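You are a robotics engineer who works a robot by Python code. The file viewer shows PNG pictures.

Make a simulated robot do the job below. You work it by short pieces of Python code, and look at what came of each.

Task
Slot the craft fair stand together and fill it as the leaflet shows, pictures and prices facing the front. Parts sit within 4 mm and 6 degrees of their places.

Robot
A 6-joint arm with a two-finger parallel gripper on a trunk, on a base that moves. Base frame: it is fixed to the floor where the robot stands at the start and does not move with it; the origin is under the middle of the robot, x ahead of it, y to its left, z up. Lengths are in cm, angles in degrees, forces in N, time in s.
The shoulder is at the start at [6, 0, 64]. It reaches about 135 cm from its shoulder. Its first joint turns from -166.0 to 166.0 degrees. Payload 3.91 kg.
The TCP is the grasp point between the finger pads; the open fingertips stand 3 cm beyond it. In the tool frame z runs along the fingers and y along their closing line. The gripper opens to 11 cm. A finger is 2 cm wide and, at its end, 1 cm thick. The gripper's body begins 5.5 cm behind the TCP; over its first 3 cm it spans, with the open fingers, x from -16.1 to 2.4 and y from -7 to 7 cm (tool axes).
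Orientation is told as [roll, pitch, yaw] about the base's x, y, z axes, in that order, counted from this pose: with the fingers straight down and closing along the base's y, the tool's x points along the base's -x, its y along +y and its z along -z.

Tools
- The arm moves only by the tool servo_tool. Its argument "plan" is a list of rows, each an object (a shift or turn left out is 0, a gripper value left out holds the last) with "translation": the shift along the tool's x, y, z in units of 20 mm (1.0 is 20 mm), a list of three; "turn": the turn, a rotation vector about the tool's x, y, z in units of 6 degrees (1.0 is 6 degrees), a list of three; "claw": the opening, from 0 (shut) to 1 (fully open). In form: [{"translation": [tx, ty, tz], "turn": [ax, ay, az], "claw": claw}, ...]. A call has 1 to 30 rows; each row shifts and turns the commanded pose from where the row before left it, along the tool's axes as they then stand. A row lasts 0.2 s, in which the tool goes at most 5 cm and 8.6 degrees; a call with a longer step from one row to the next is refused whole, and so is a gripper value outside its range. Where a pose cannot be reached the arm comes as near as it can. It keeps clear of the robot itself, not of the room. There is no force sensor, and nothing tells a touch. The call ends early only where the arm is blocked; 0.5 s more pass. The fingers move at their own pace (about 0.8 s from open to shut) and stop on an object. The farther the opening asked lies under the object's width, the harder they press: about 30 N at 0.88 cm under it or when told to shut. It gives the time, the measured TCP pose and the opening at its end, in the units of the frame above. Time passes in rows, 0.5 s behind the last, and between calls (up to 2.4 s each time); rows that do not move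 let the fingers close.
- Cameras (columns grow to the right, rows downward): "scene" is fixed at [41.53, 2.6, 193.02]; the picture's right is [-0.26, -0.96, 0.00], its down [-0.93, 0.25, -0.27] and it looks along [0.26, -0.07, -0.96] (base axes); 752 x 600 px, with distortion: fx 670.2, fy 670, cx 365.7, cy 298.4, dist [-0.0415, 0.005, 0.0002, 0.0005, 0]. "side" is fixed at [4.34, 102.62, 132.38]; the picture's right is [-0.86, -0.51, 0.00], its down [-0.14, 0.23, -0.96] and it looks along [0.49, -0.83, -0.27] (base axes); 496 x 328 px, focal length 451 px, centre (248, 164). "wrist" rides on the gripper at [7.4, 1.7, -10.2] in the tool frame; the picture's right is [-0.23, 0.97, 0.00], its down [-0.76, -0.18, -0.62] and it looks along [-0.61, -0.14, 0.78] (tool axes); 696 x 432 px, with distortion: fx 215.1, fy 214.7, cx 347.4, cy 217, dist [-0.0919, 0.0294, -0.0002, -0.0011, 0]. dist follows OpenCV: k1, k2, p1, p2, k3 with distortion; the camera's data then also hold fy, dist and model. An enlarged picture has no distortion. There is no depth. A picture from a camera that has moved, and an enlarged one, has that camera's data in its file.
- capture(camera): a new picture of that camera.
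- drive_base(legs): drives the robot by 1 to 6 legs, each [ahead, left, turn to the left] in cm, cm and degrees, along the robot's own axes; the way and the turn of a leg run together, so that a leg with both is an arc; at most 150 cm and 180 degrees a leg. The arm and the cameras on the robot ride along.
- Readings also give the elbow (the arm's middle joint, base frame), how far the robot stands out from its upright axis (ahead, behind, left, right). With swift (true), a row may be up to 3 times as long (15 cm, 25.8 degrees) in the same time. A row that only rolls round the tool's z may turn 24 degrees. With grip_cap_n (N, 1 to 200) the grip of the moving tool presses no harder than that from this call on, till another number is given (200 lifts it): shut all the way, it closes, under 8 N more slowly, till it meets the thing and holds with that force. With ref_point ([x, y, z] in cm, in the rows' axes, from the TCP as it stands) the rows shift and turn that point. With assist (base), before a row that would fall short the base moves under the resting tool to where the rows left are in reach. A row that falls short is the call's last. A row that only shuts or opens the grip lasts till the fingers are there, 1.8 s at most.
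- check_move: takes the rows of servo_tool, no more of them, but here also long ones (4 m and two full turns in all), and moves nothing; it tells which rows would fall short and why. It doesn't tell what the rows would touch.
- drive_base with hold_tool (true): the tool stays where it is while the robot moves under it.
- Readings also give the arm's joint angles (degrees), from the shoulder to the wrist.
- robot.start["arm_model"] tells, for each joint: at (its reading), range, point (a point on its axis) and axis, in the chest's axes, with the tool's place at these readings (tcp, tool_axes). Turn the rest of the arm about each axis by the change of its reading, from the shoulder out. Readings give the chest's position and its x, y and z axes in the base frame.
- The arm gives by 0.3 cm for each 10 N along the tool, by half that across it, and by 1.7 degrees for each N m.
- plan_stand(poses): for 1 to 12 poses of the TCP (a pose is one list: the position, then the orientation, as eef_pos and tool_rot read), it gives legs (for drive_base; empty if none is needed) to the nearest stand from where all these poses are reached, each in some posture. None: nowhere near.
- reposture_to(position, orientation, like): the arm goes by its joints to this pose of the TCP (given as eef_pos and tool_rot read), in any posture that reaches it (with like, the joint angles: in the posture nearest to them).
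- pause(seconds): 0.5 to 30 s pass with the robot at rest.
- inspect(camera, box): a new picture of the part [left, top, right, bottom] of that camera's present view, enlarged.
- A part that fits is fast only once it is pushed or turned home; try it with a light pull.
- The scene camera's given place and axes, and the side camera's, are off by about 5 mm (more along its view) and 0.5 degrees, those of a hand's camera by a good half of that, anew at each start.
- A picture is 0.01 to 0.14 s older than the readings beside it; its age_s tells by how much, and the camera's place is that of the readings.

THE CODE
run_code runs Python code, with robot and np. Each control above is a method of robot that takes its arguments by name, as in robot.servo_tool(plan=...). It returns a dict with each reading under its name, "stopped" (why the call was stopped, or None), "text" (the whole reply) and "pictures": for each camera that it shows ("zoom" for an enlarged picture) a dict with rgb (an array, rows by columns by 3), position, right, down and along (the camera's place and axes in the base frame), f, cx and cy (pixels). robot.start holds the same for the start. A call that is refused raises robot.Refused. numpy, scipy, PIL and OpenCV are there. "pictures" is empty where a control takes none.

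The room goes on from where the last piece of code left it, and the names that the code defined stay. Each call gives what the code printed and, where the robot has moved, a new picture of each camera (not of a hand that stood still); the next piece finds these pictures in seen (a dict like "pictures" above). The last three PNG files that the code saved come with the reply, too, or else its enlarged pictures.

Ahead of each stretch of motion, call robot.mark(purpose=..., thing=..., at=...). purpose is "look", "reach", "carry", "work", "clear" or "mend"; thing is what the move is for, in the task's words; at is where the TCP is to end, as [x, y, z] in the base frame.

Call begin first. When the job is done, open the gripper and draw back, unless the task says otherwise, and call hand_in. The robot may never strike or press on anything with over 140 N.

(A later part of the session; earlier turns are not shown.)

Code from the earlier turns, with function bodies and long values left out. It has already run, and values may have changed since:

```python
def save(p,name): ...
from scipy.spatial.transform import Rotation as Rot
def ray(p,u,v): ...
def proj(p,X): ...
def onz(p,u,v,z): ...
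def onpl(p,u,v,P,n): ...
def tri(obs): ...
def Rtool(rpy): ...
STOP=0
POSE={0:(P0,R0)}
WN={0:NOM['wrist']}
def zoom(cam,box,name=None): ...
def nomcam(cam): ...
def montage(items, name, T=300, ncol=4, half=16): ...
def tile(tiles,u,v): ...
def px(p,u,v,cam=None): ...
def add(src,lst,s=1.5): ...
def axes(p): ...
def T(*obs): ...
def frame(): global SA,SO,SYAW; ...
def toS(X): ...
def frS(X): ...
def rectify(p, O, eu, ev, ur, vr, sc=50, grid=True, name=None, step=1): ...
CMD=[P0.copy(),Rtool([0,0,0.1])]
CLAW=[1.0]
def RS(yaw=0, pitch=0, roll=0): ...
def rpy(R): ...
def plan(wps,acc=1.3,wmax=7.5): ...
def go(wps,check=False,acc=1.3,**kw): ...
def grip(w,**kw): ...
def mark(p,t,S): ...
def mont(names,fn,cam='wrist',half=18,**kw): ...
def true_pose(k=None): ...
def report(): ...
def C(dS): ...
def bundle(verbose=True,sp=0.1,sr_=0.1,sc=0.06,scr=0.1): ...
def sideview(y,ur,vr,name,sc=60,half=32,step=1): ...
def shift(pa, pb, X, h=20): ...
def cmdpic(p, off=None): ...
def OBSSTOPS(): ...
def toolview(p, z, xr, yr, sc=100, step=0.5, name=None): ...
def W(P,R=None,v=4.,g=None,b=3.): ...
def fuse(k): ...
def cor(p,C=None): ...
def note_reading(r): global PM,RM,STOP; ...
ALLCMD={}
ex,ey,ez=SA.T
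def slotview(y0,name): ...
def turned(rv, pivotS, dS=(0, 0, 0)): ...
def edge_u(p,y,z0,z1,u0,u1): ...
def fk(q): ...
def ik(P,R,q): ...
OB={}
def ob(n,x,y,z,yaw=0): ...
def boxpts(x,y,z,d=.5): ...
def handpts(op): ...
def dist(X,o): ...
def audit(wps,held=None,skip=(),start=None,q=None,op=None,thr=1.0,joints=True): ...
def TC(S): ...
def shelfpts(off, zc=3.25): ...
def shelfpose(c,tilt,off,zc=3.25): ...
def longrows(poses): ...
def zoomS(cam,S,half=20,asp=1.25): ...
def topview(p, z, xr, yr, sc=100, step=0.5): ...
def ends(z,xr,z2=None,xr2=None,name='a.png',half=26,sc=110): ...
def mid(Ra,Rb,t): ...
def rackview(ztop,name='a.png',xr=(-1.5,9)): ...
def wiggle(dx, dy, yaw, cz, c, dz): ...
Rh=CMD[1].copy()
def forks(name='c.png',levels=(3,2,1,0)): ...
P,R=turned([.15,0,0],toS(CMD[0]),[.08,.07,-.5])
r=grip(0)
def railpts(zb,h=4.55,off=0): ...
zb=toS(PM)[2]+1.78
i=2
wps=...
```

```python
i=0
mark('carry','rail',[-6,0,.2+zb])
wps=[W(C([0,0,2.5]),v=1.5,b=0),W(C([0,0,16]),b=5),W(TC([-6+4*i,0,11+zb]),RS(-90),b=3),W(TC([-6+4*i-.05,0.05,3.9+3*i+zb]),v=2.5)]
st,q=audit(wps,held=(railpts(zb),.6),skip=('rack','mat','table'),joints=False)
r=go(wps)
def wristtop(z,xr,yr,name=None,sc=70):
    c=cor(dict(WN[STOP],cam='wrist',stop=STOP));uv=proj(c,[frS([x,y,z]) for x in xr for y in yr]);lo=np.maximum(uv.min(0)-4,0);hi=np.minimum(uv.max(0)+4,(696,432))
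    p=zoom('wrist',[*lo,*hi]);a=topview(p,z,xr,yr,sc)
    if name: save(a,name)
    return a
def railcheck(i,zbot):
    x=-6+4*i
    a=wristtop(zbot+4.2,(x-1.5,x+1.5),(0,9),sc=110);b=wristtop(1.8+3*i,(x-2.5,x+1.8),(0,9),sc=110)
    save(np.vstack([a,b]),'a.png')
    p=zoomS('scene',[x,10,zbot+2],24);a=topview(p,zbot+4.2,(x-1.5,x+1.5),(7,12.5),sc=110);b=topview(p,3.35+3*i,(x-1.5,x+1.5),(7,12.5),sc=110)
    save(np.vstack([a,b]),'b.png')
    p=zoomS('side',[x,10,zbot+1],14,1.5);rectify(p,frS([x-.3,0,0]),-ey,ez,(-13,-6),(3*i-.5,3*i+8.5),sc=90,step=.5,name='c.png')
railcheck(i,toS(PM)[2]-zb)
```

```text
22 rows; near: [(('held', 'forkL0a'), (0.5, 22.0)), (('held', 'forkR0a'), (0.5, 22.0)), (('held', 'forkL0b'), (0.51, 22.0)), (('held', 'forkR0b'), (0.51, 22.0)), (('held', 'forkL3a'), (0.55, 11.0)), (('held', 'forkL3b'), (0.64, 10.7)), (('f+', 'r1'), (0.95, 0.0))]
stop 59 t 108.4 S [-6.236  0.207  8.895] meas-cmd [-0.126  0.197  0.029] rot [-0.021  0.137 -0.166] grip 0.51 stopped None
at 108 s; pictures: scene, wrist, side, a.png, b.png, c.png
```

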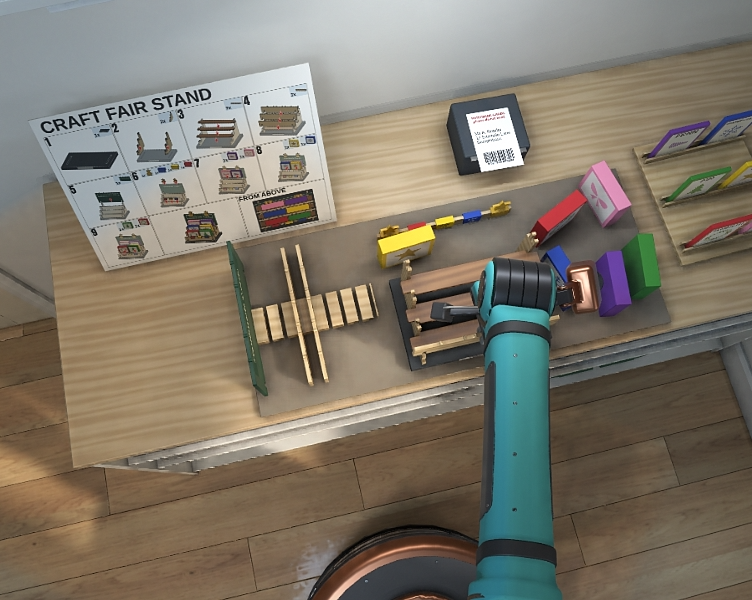

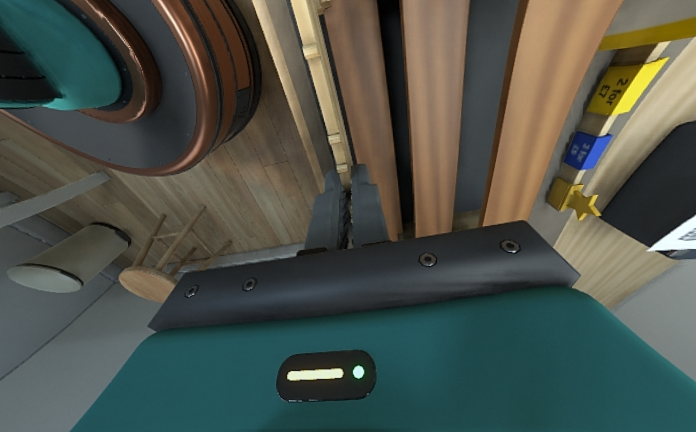

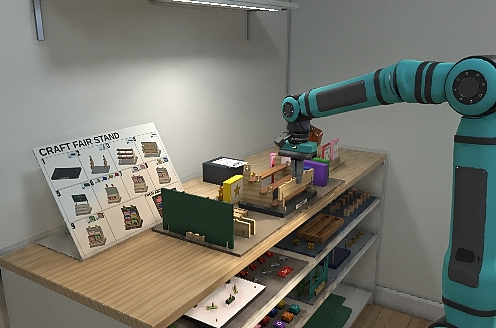

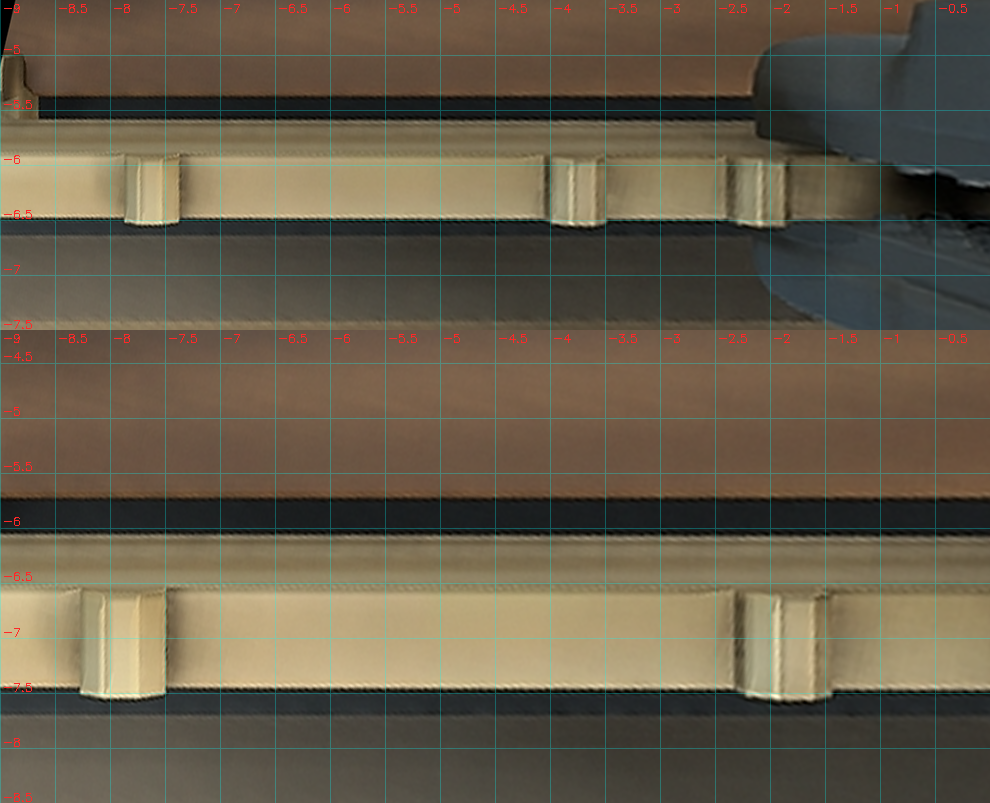

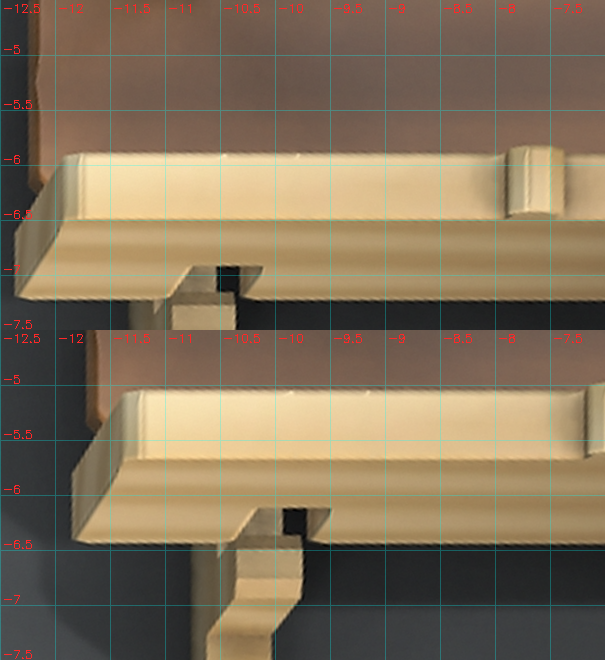

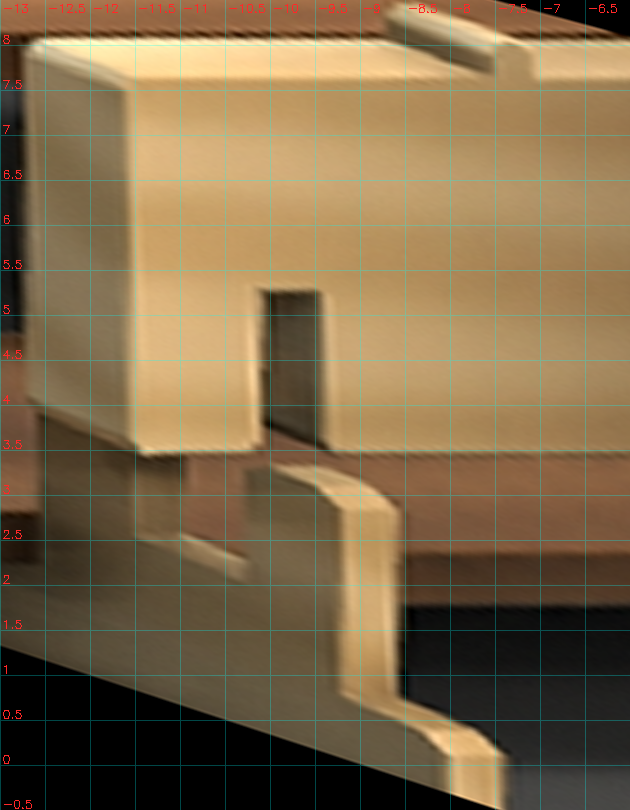

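```python
P,R=turned([0,0,.15],toS(CMD[0]),[.16,-.11,-.15])
r=go([W(P,R,v=.3,b=0),W(P-1.15*ez,R,v=.4)])
railcheck(i,toS(PM)[2]-zb)
```

```text
stop 60 t 109.5 S [-5.783 -0.041  7.795] meas-cmd [0.167 0.059 0.229] rot [ 0.002  0.22  -0.286] grip 0.51 stopped None
at 110 s; pictures: scene, wrist, side, a.png, b.png, c.png
```

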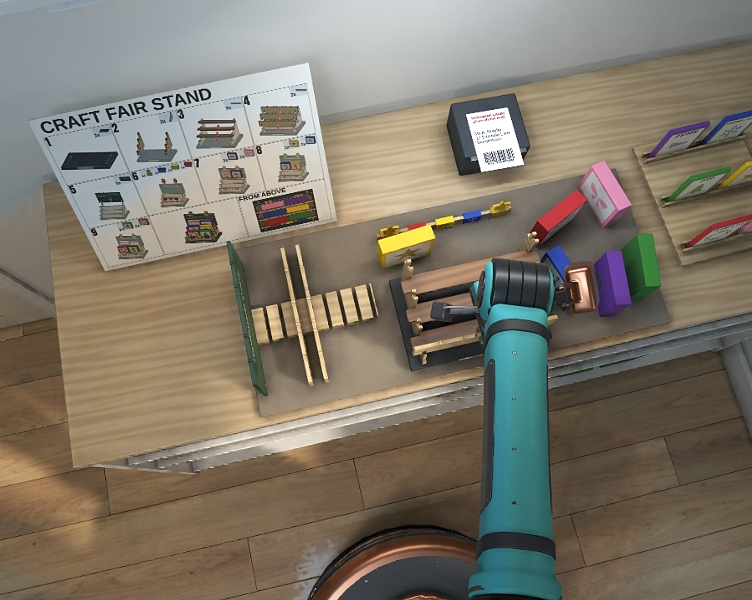

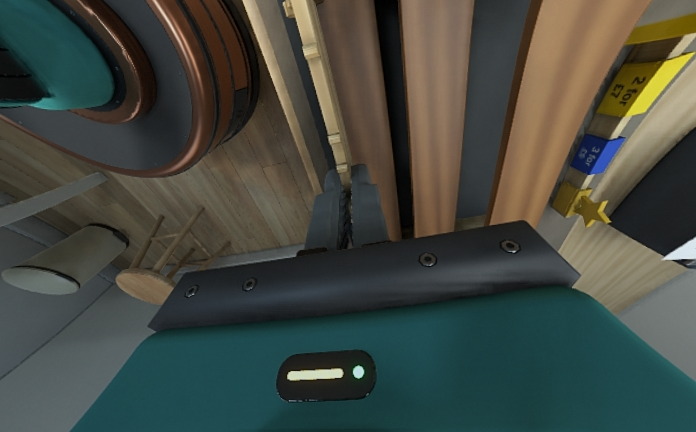

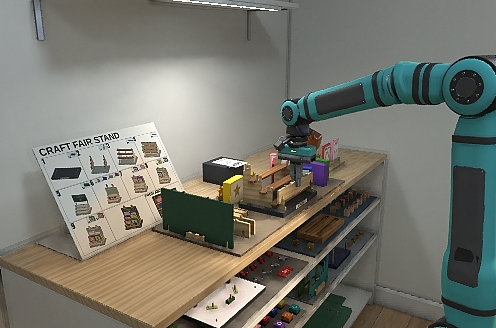

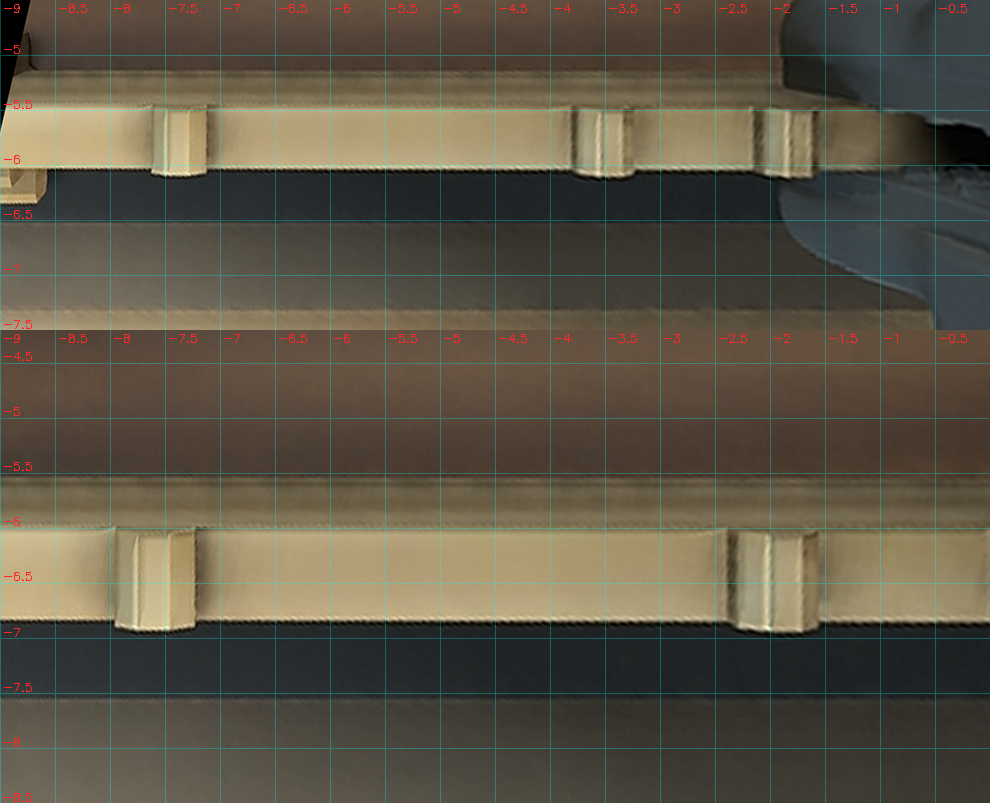

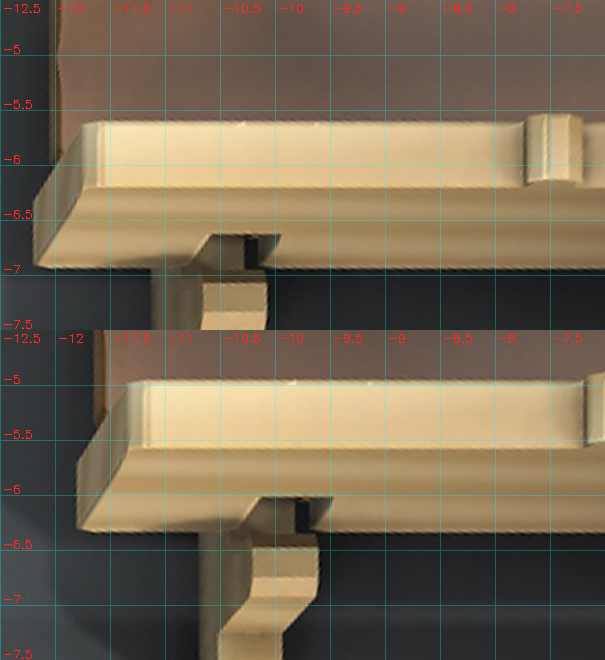

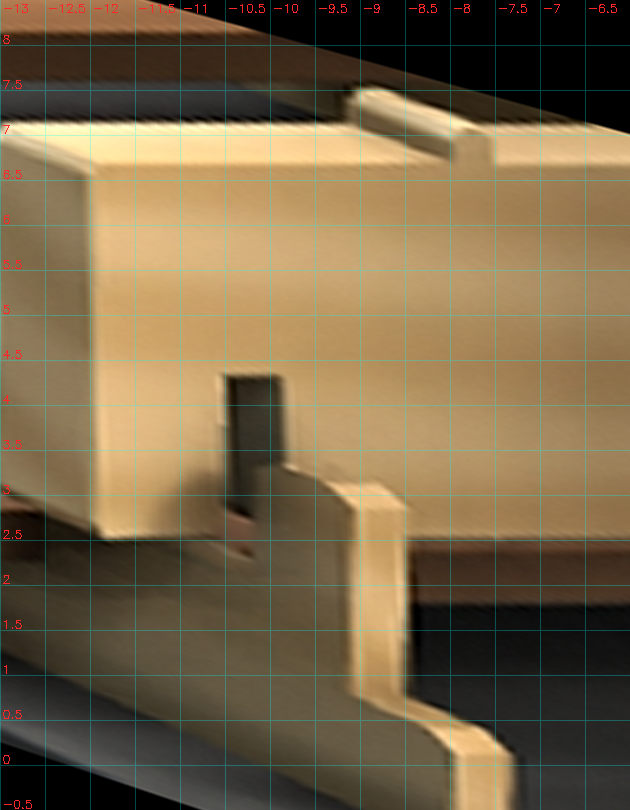

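```python
E=np.array([np.r_[(POSE[k][0]-ALLCMD[k][0])@SA] for k in (19,21,24,25,26,31,32,34,39,42,43,45,46,49,50,52,53,56,57,59,60)]);print(E.mean(0),E.std(0))
r=go([W(C([-.13,.04,-.15]),v=.2,b=0),W(C([-.13,.04,-1.1]),v=.35)])
railcheck(i,toS(PM)[2]-zb)
```

```text
[0.07  0.106 0.133] [0.097 0.091 0.08 ]
stop 61 t 110.8 S [-6.069  0.046  6.531] meas-cmd [0.011 0.106 0.065] rot [ 0.135  0.186 -0.305] grip 0.51 stopped None
at 111 s; pictures: scene, wrist, side, a.png, b.png, c.png
```

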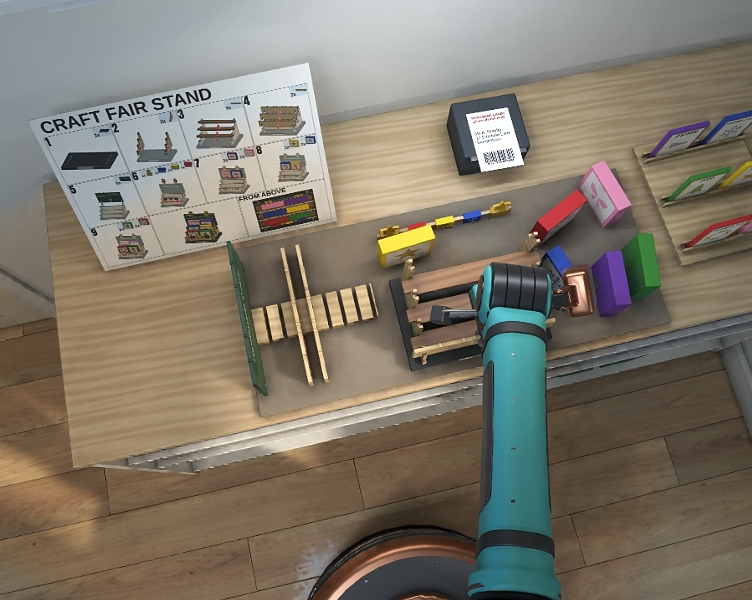

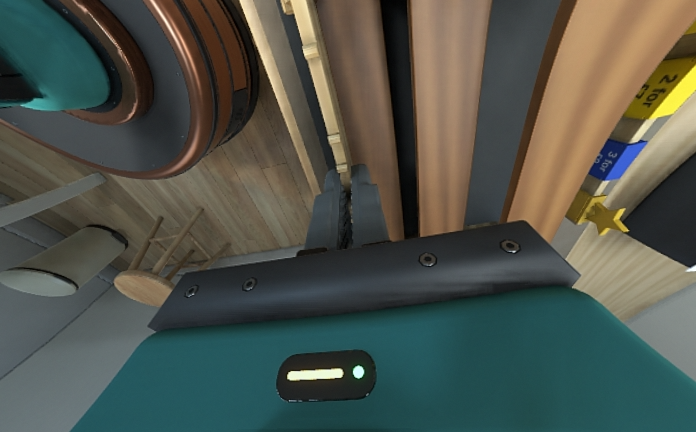

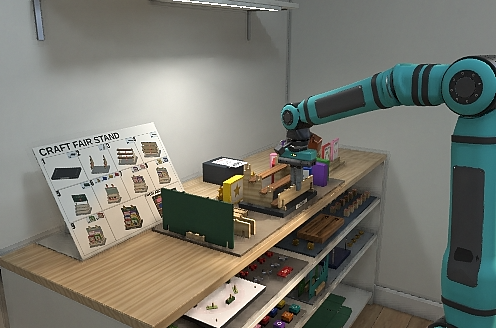

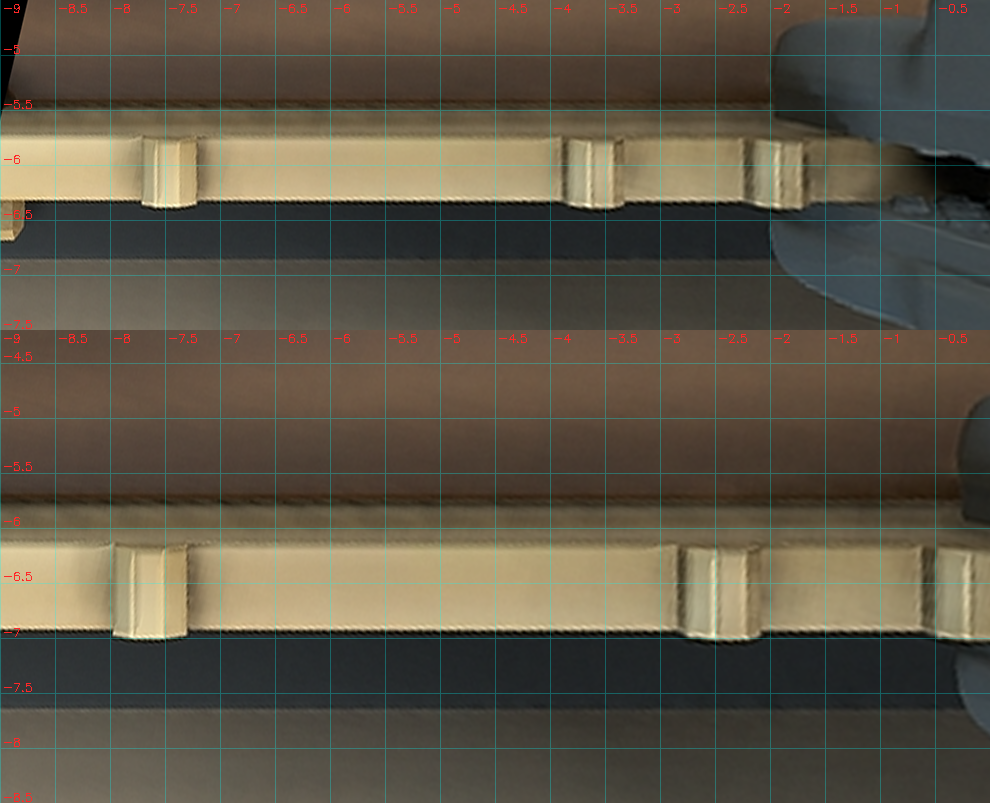

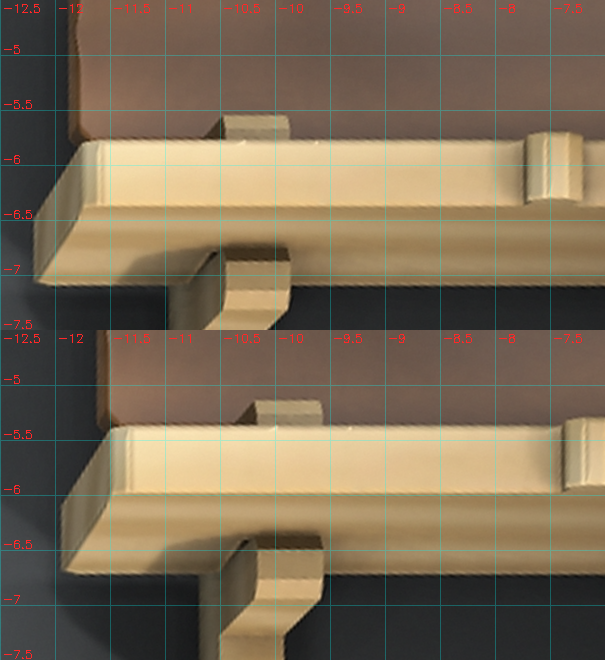

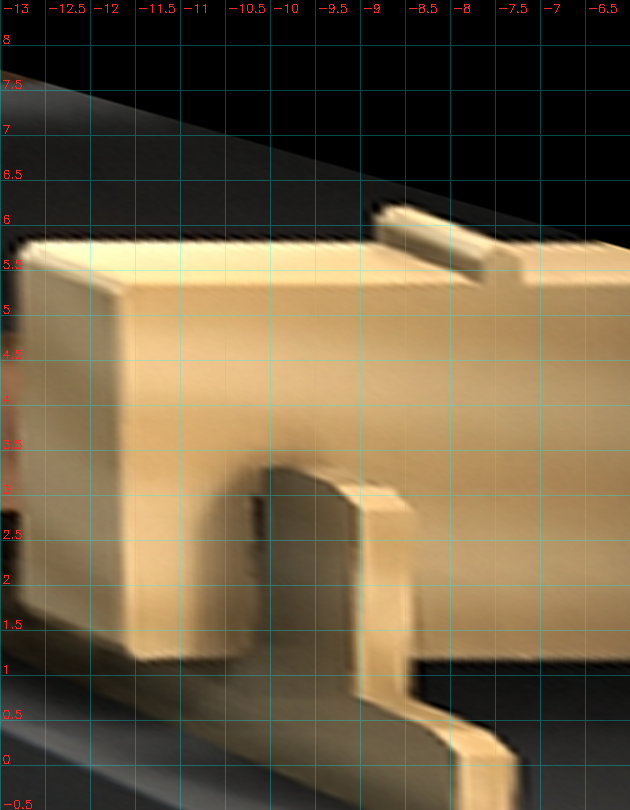

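```python
mark('work','rail',[-6,0,.2+zb])
r=go([W(C([0.02,.1,-.3]),v=.3,b=0),W(C([0.02,.1,-1.6]),v=.35)])
railcheck(i,.2)
```

```text
stop 62 t 112.1 S [-6.045 -0.005  5.604] meas-cmd [ 0.015 -0.045  0.738] rot [ 0.002  0.166 -0.301] grip 0.51 stopped None
at 112 s; pictures: scene, wrist, side, a.png, b.png, c.png
```

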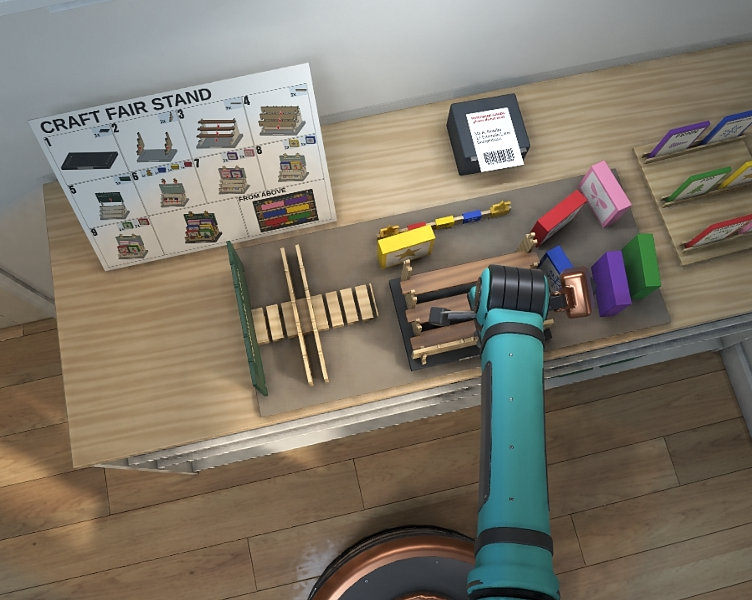

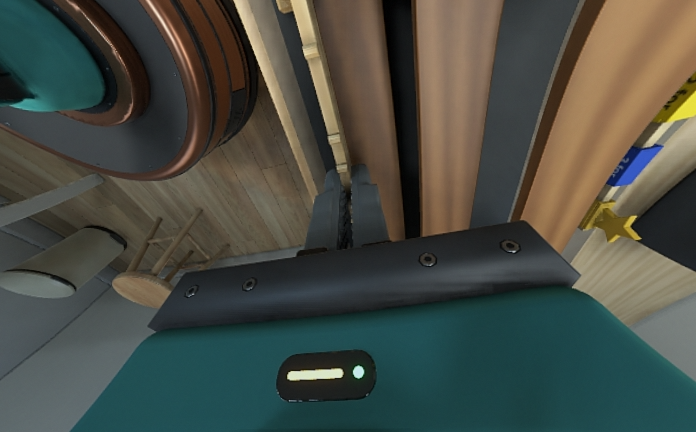

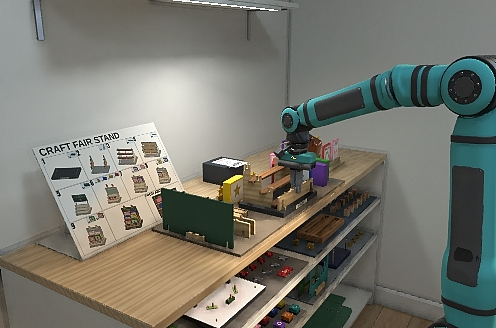

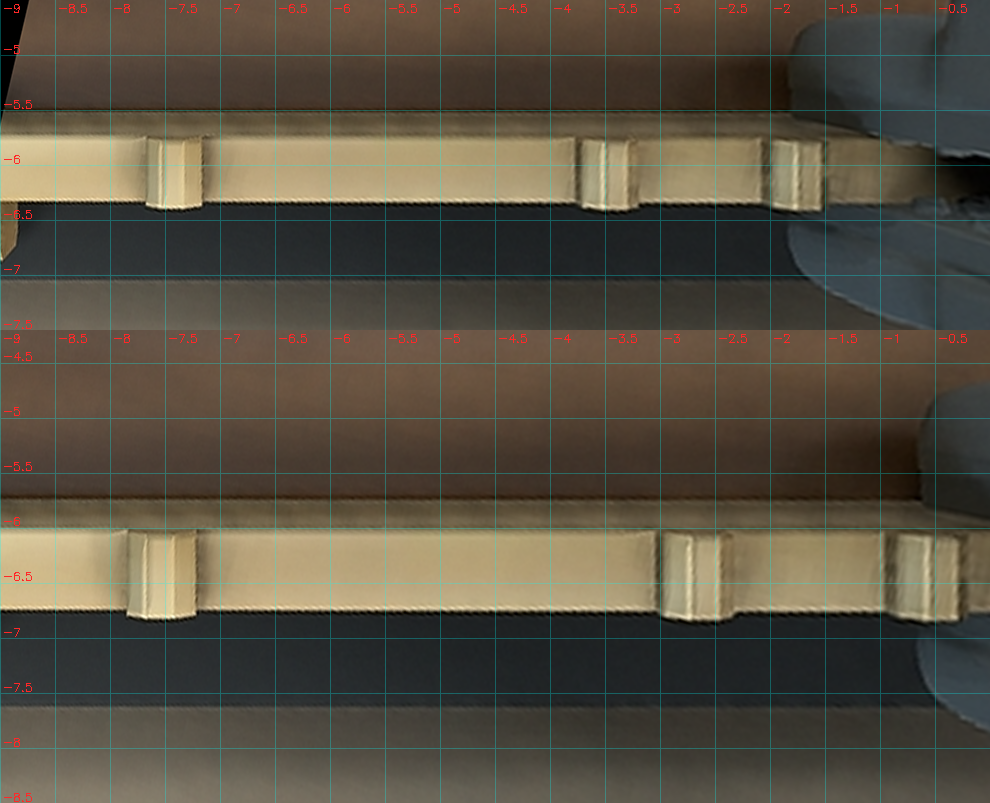

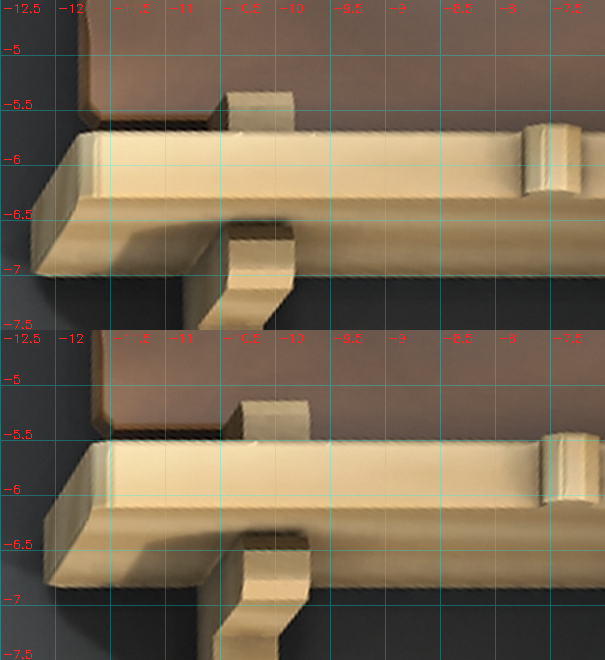

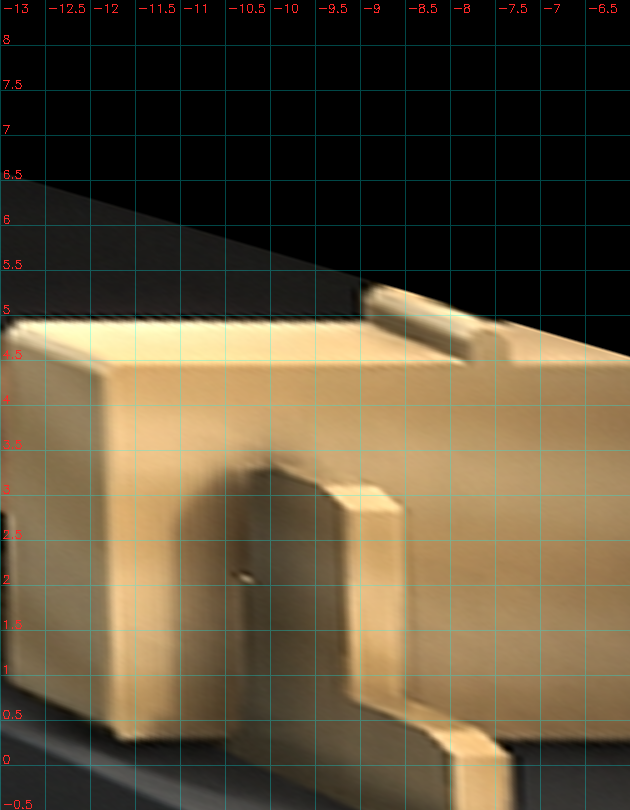

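```python
def frontview(x,yr,zr,name,sc=50,half=30):
    p=zoomS('side',[x,np.mean(yr),np.mean(zr)],half,1.5);return rectify(p,frS([x,0,0]),-ey,ez,(-yr[1],-yr[0]),zr,sc=sc,step=.5 if sc>=80 else 1,name=name)
frontview(-6.3,(-13,13),(-1,6),'c.png',sc=48,half=24)
OFFW=SA@np.array([.07,.11,.13])
def release(up,op):
    rows,Pk,Rk,Gk=plan([W(C([0,0,up]),v=.5)]) if up else([],[CMD[0]],0,0)
    r=robot.servo_tool(plan=rows+[{'claw':op/11.}]);CMD[0]=Pk[-1];CLAW[0]=op/11.;note_reading(r);return r
mark('clear','rail',[-6,0,10])
release(.5,1.35)
ob('rail0',(-6.3,-5.7),(-11.8,11.8),(.2,4.8))
mark('reach','rail',[5.1,26.3,3.4])
wps=[W(C([0,0,2.5]),v=2,b=0),W(TC([-6,0,13]),b=3),W(TC([3,24,17]),RS(-8),b=5),W(TC([5.1,26.3,10]),RS(),b=1.5),W(TC([5.1,26.3,6.5]),v=2)]
audit(wps)
```

```text
stop 63 t 113.1 S [-5.988  0.118  5.589] meas-cmd [0.072 0.078 0.223] rot [-0.107 -0.    -0.343] grip 1.4 stopped None
19 rows; near: [(('f-', 'rail0'), (0.36, 0.0)), (('f+', 'rail0'), (0.38, 0.0)), (('f+', 'sh0'), (0.7, 0.0)), (('f+', 'sh0t'), (0.7, 0.0)), (('f+', 'r1'), (0.78, 19.0)), (('f-', 'r1'), (0.81, 19.0)), (('f+', 'r2'), (0.94, 19.0))]
  q end [ -3.   7.   0. 101.   0.  72.   5.] min [-3. -1.  0. 96.  0. 70.  5.] max [ 22.   7.   0. 110.   0.  81.  69.] maxstep [2. 1. 0. 3. 0. 3. 6.]
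at 113 s; pictures: scene, wrist, side, c.png
```

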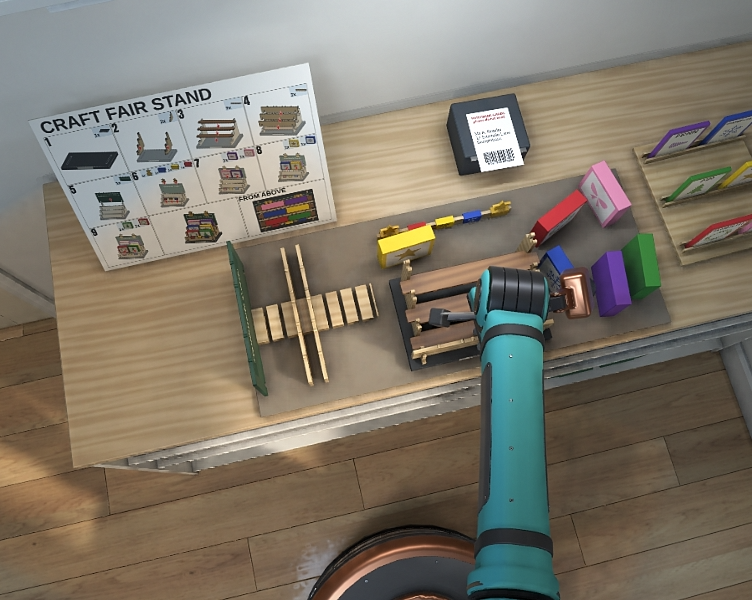

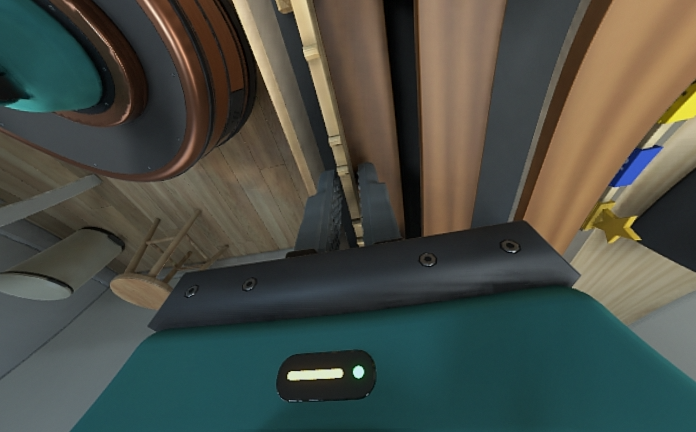

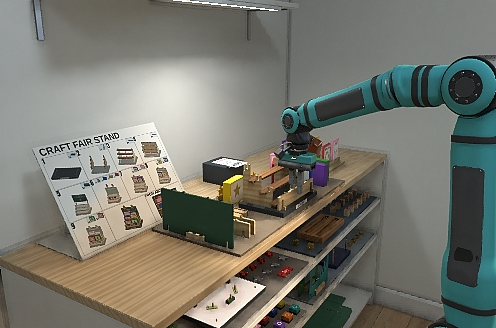

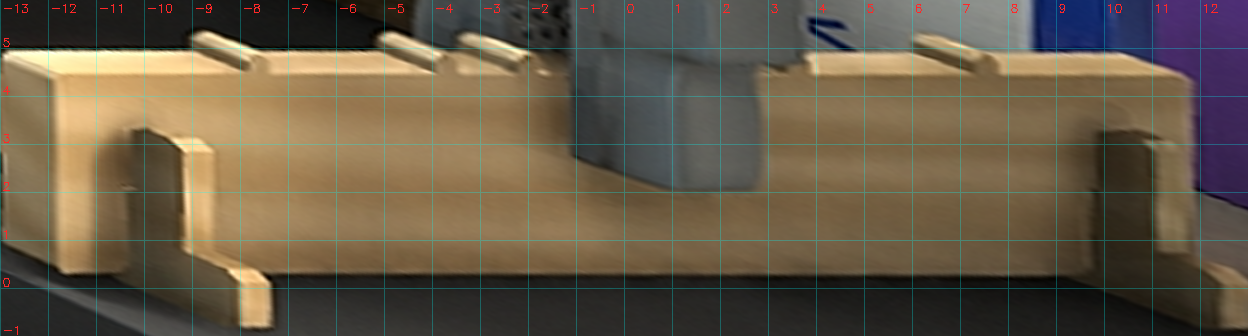

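```python
r=go(wps)
rackview(2.42)
forks()
```

```text
stop 64 t 117.3 S [ 5.309 26.305  6.684] meas-cmd [0.279 0.115 0.314] rot [-0.033  0.127 -0.147] grip 1.4 stopped None
at 117 s; pictures: scene, wrist, side, a.png, c.png
```

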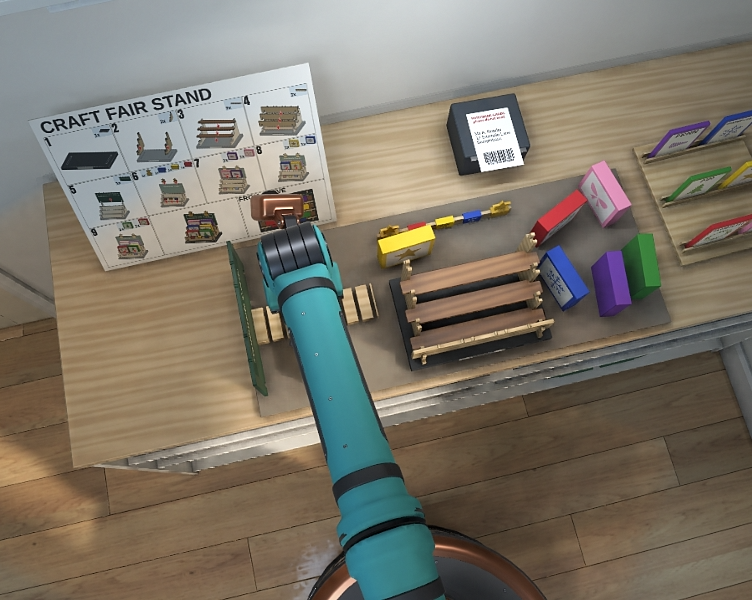

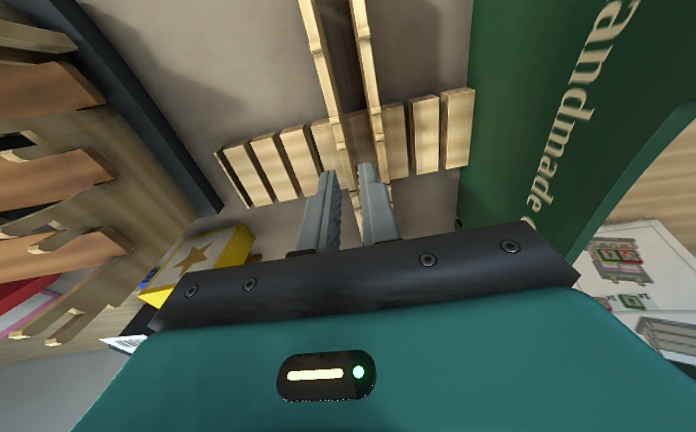

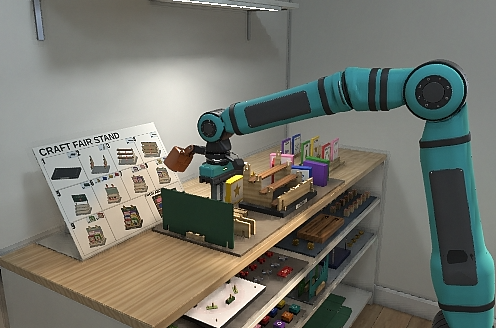

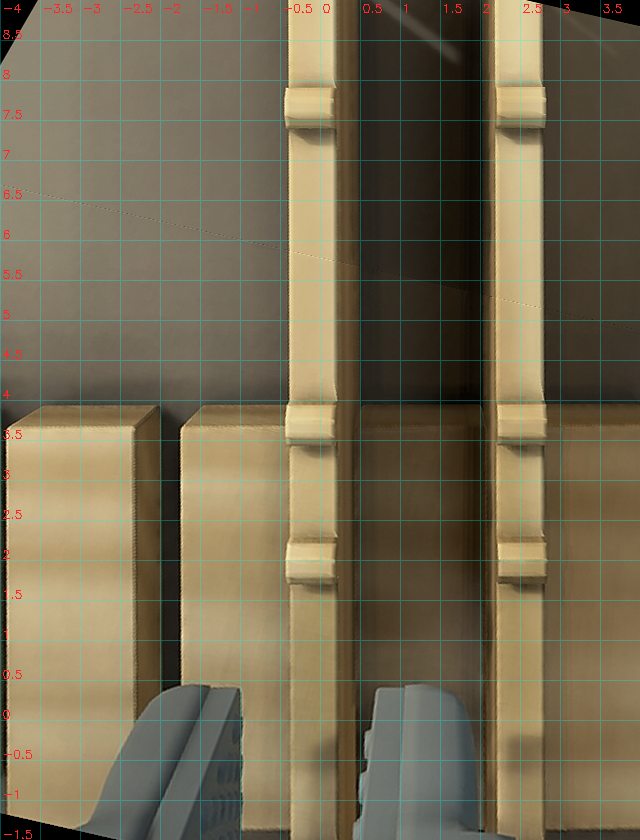

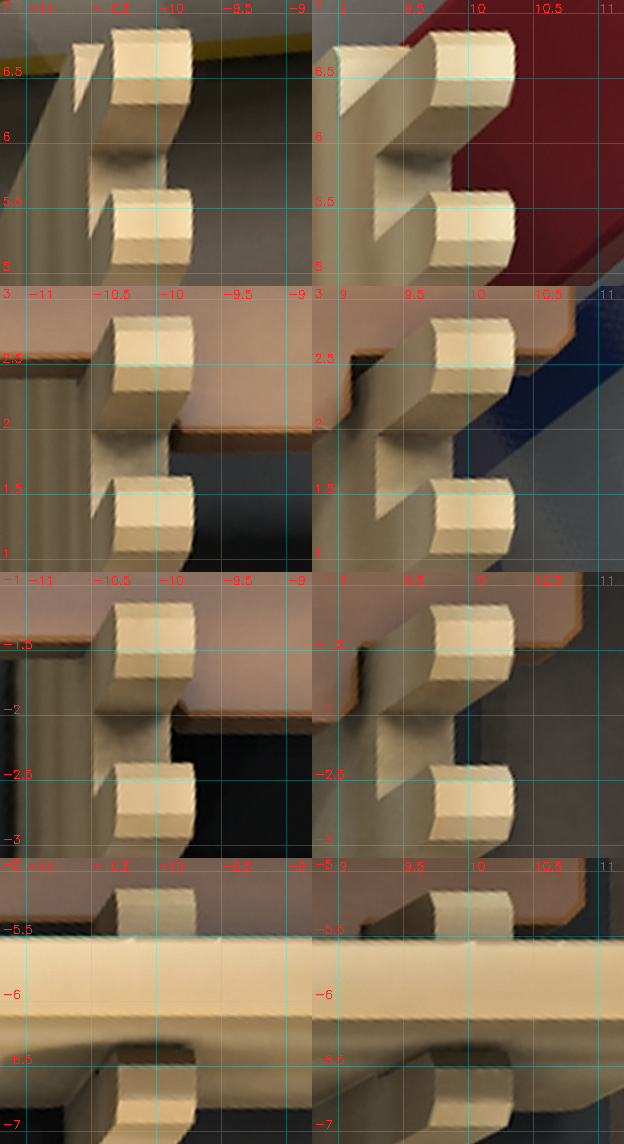

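```python
r=go([W(C([-.06,-.07,-.5]),v=1,b=0),W(C([-.06,-.07,-3.12]),v=1.3)])
r=grip(0)
assert .45<r['grip_width']<.65
def nubpos(ztop):
    # tool x of the nub near the camera, seen from above
    p=zoom('wrist',[285,20,345,80]);a=toolview(p,ztop,(6.5,8.6),(-1,1),sc=150,step=.25);return a
zb=(toS(PM)[2]+toS(CMD[0]+OFFW)[2])/2+1.78;print(zb)
save(nubpos(zb-4.4),'a.png')
del OB['r1']
i=1
mark('carry','rail',[-2,0,3.2+zb])
wps=[W(C([0,0,2.5]),v=1.5,b=0),W(C([0,0,16.5]),b=5),W(TC([-6+4*i,0,13.5+zb]),RS(-89.8),b=3),W(TC([-2.04,0,3.9+3*i+zb]),v=2.5)]
st,q=audit(wps,held=(railpts(zb),.6),skip=('rack','mat','table'),joints=False)
```

```text
stop 65 t 118.5 S [ 5.141 26.283  3.346] meas-cmd [0.171 0.163 0.096] rot [ 0.028  0.163 -0.17 ] grip 1.4 stopped None
stop 66 t 119.0 S [ 5.192 26.283  3.428] meas-cmd [0.222 0.163 0.178] rot [ 0.081  0.269 -0.131] grip 0.49 stopped None
5.184059130565415
22 rows; near: [(('held', 'forkL1a'), (0.5, 22.0)), (('held', 'forkR1a'), (0.5, 22.0)), (('held', 'forkR1b'), (0.5, 22.0)), (('held', 'forkL1b'), (0.51, 22.0)), (('f+', 'r2'), (0.79, 0.0))]
at 119 s; pictures: scene, wrist, side, a.png
```

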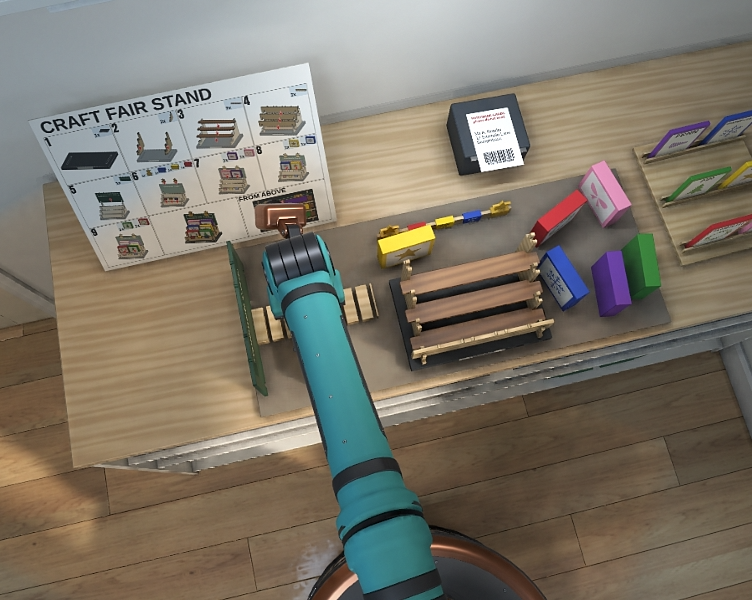

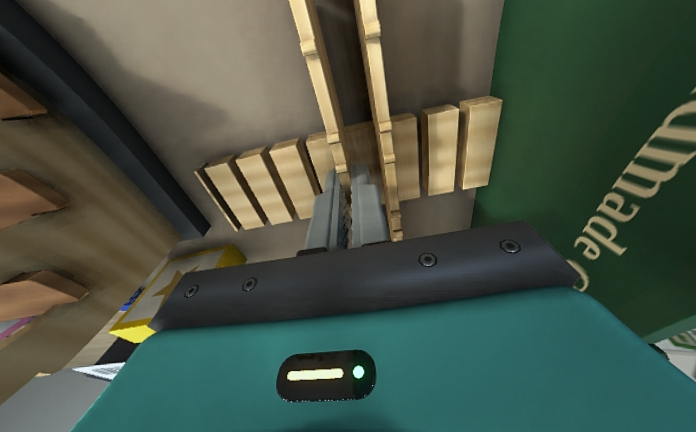

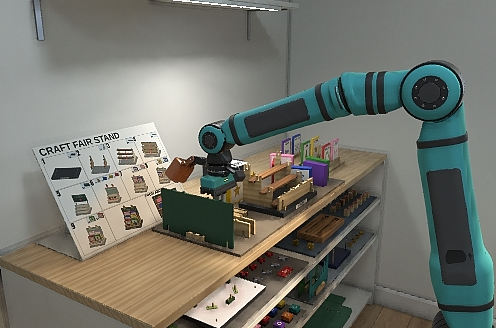

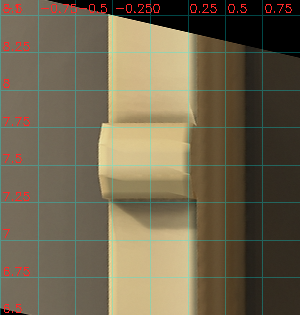

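```python
r=go(wps)
def railcheck(i,zbot,H=4.2):
    x=-6+4*i
    b=wristtop(min(zbot,99) if zbot>1.8+3*min(i,2) else 1.8+3*min(i,2),(x-1.5,x+1.5),(0,9),sc=110)
    save(b,'a.png')
    p=zoomS('scene',[x,10,zbot+2],24);a=topview(p,zbot+H,(x-1.5,x+1.5),(7,12.5),sc=110);b=topview(p,zbot,(x-1.5,x+1.5),(7,12.5),sc=110);c=topview(p,3.35+3*i,(x-1.5,x+1.5),(7,12.5),sc=110)
    save(np.vstack([a,b,c]),'b.png')
    frontview(x-.3,(-13,13),(3*i-.5,3*i+8.5),'c.png',sc=48,half=24)
railcheck(i,toS(PM)[2]-zb)
```

```text
stop 67 t 123.9 S [-2.07  -0.048 12.117] meas-cmd [0.04  0.062 0.163] rot [ 0.169  0.1   -0.114] grip 0.49 stopped None
at 124 s; pictures: scene, wrist, side, a.png, b.png, c.png
```

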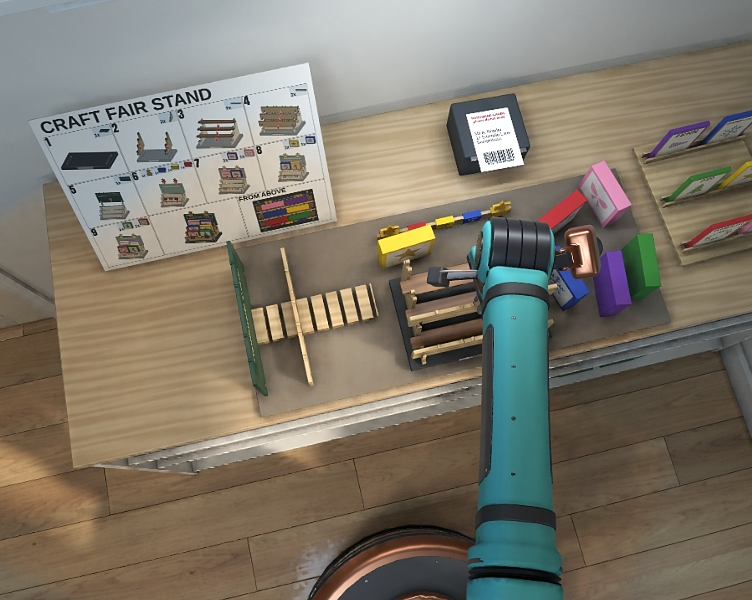

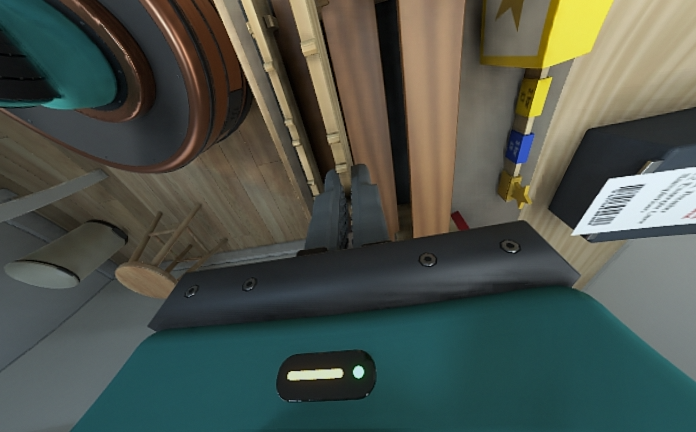

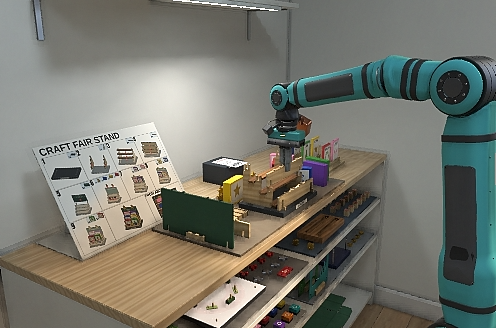

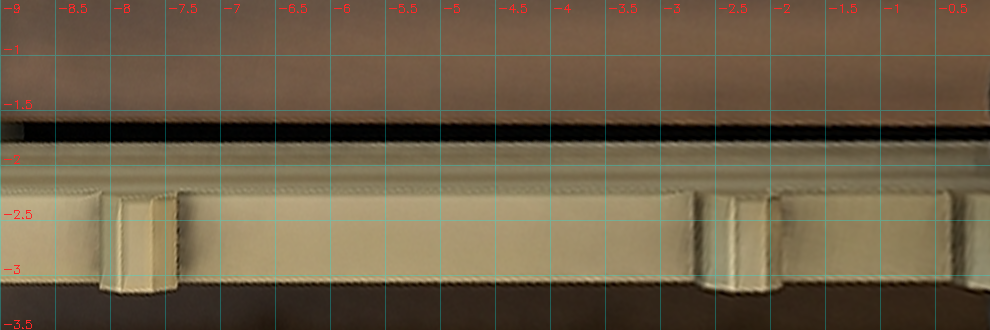

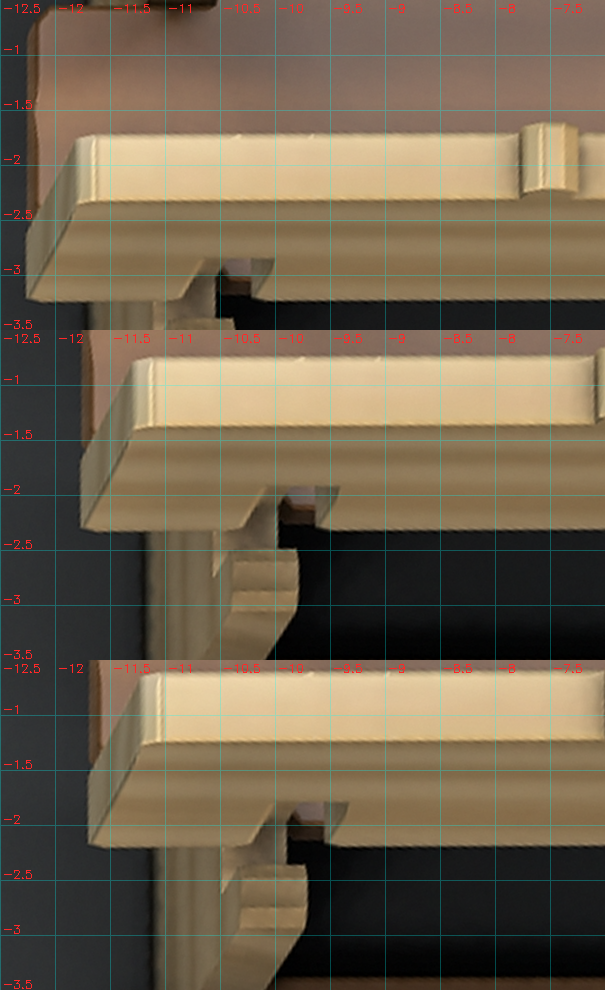

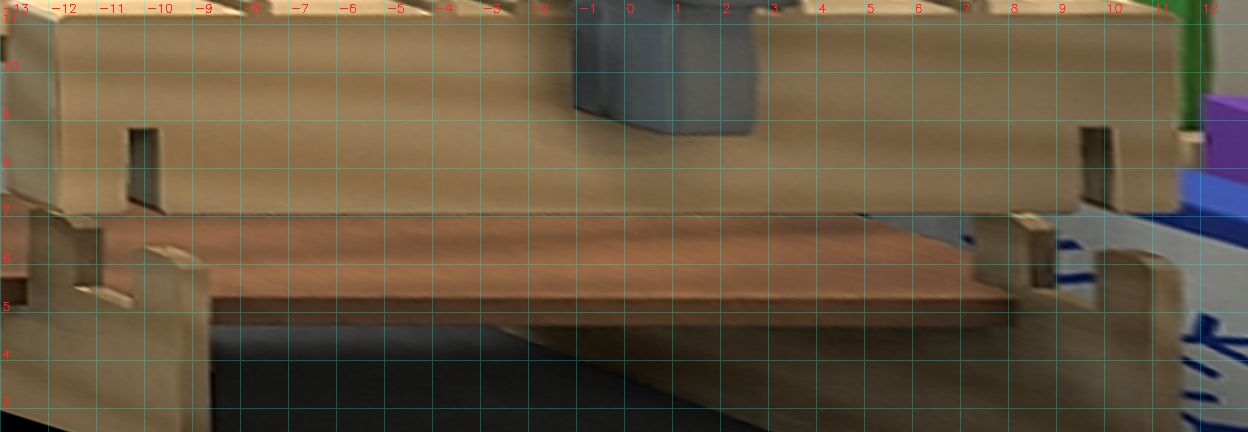

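```python
def load():
    return toS(PM)[2]-toS(CMD[0]+OFFW)[2],np.degrees(Rot.from_matrix(RM@CMD[1].T).as_rotvec())@SA
def seat(i,zb,dx,dy,yaw):
    z0=toS(CMD[0]+OFFW)[2]-zb
    P,R=turned([0,0,yaw],toS(CMD[0]),[dx,dy,-.2])
    go([W(P,R,v=.3,b=0),W(P+(1.5+3*i-z0+.2)*ez,R,v=.45)])
    d,e=load();print('load',d,e)
    if d>.22 or abs(e[0])>.45: return False
    mark('work','rail' if i<3 else 'header',[-6+4*i,0,.3+3*i+zb])
    go([W(C([0,0,-1.65]),v=.4)]);print('load',*load());return True
ok=seat(i,zb,-.03,0,-.1)
railcheck(i,.28+3*i if ok else toS(PM)[2]-zb)
```

```text
stop 68 t 125.4 S [-2.123  0.007  9.669] meas-cmd [0.017 0.117 0.115] rot [ 0.265 -0.022  0.029] grip 0.49 stopped None
load -0.014792551992940162 [ 0.265 -0.022  0.029]
stop 69 t 126.7 S [-2.041  0.013  8.385] meas-cmd [0.099 0.123 0.481] rot [-0.325 -0.167 -0.041] grip 0.49 stopped None
load 0.3512738017638952 [-0.325 -0.167 -0.041]
at 127 s; pictures: scene, wrist, side, a.png, b.png, c.png
```

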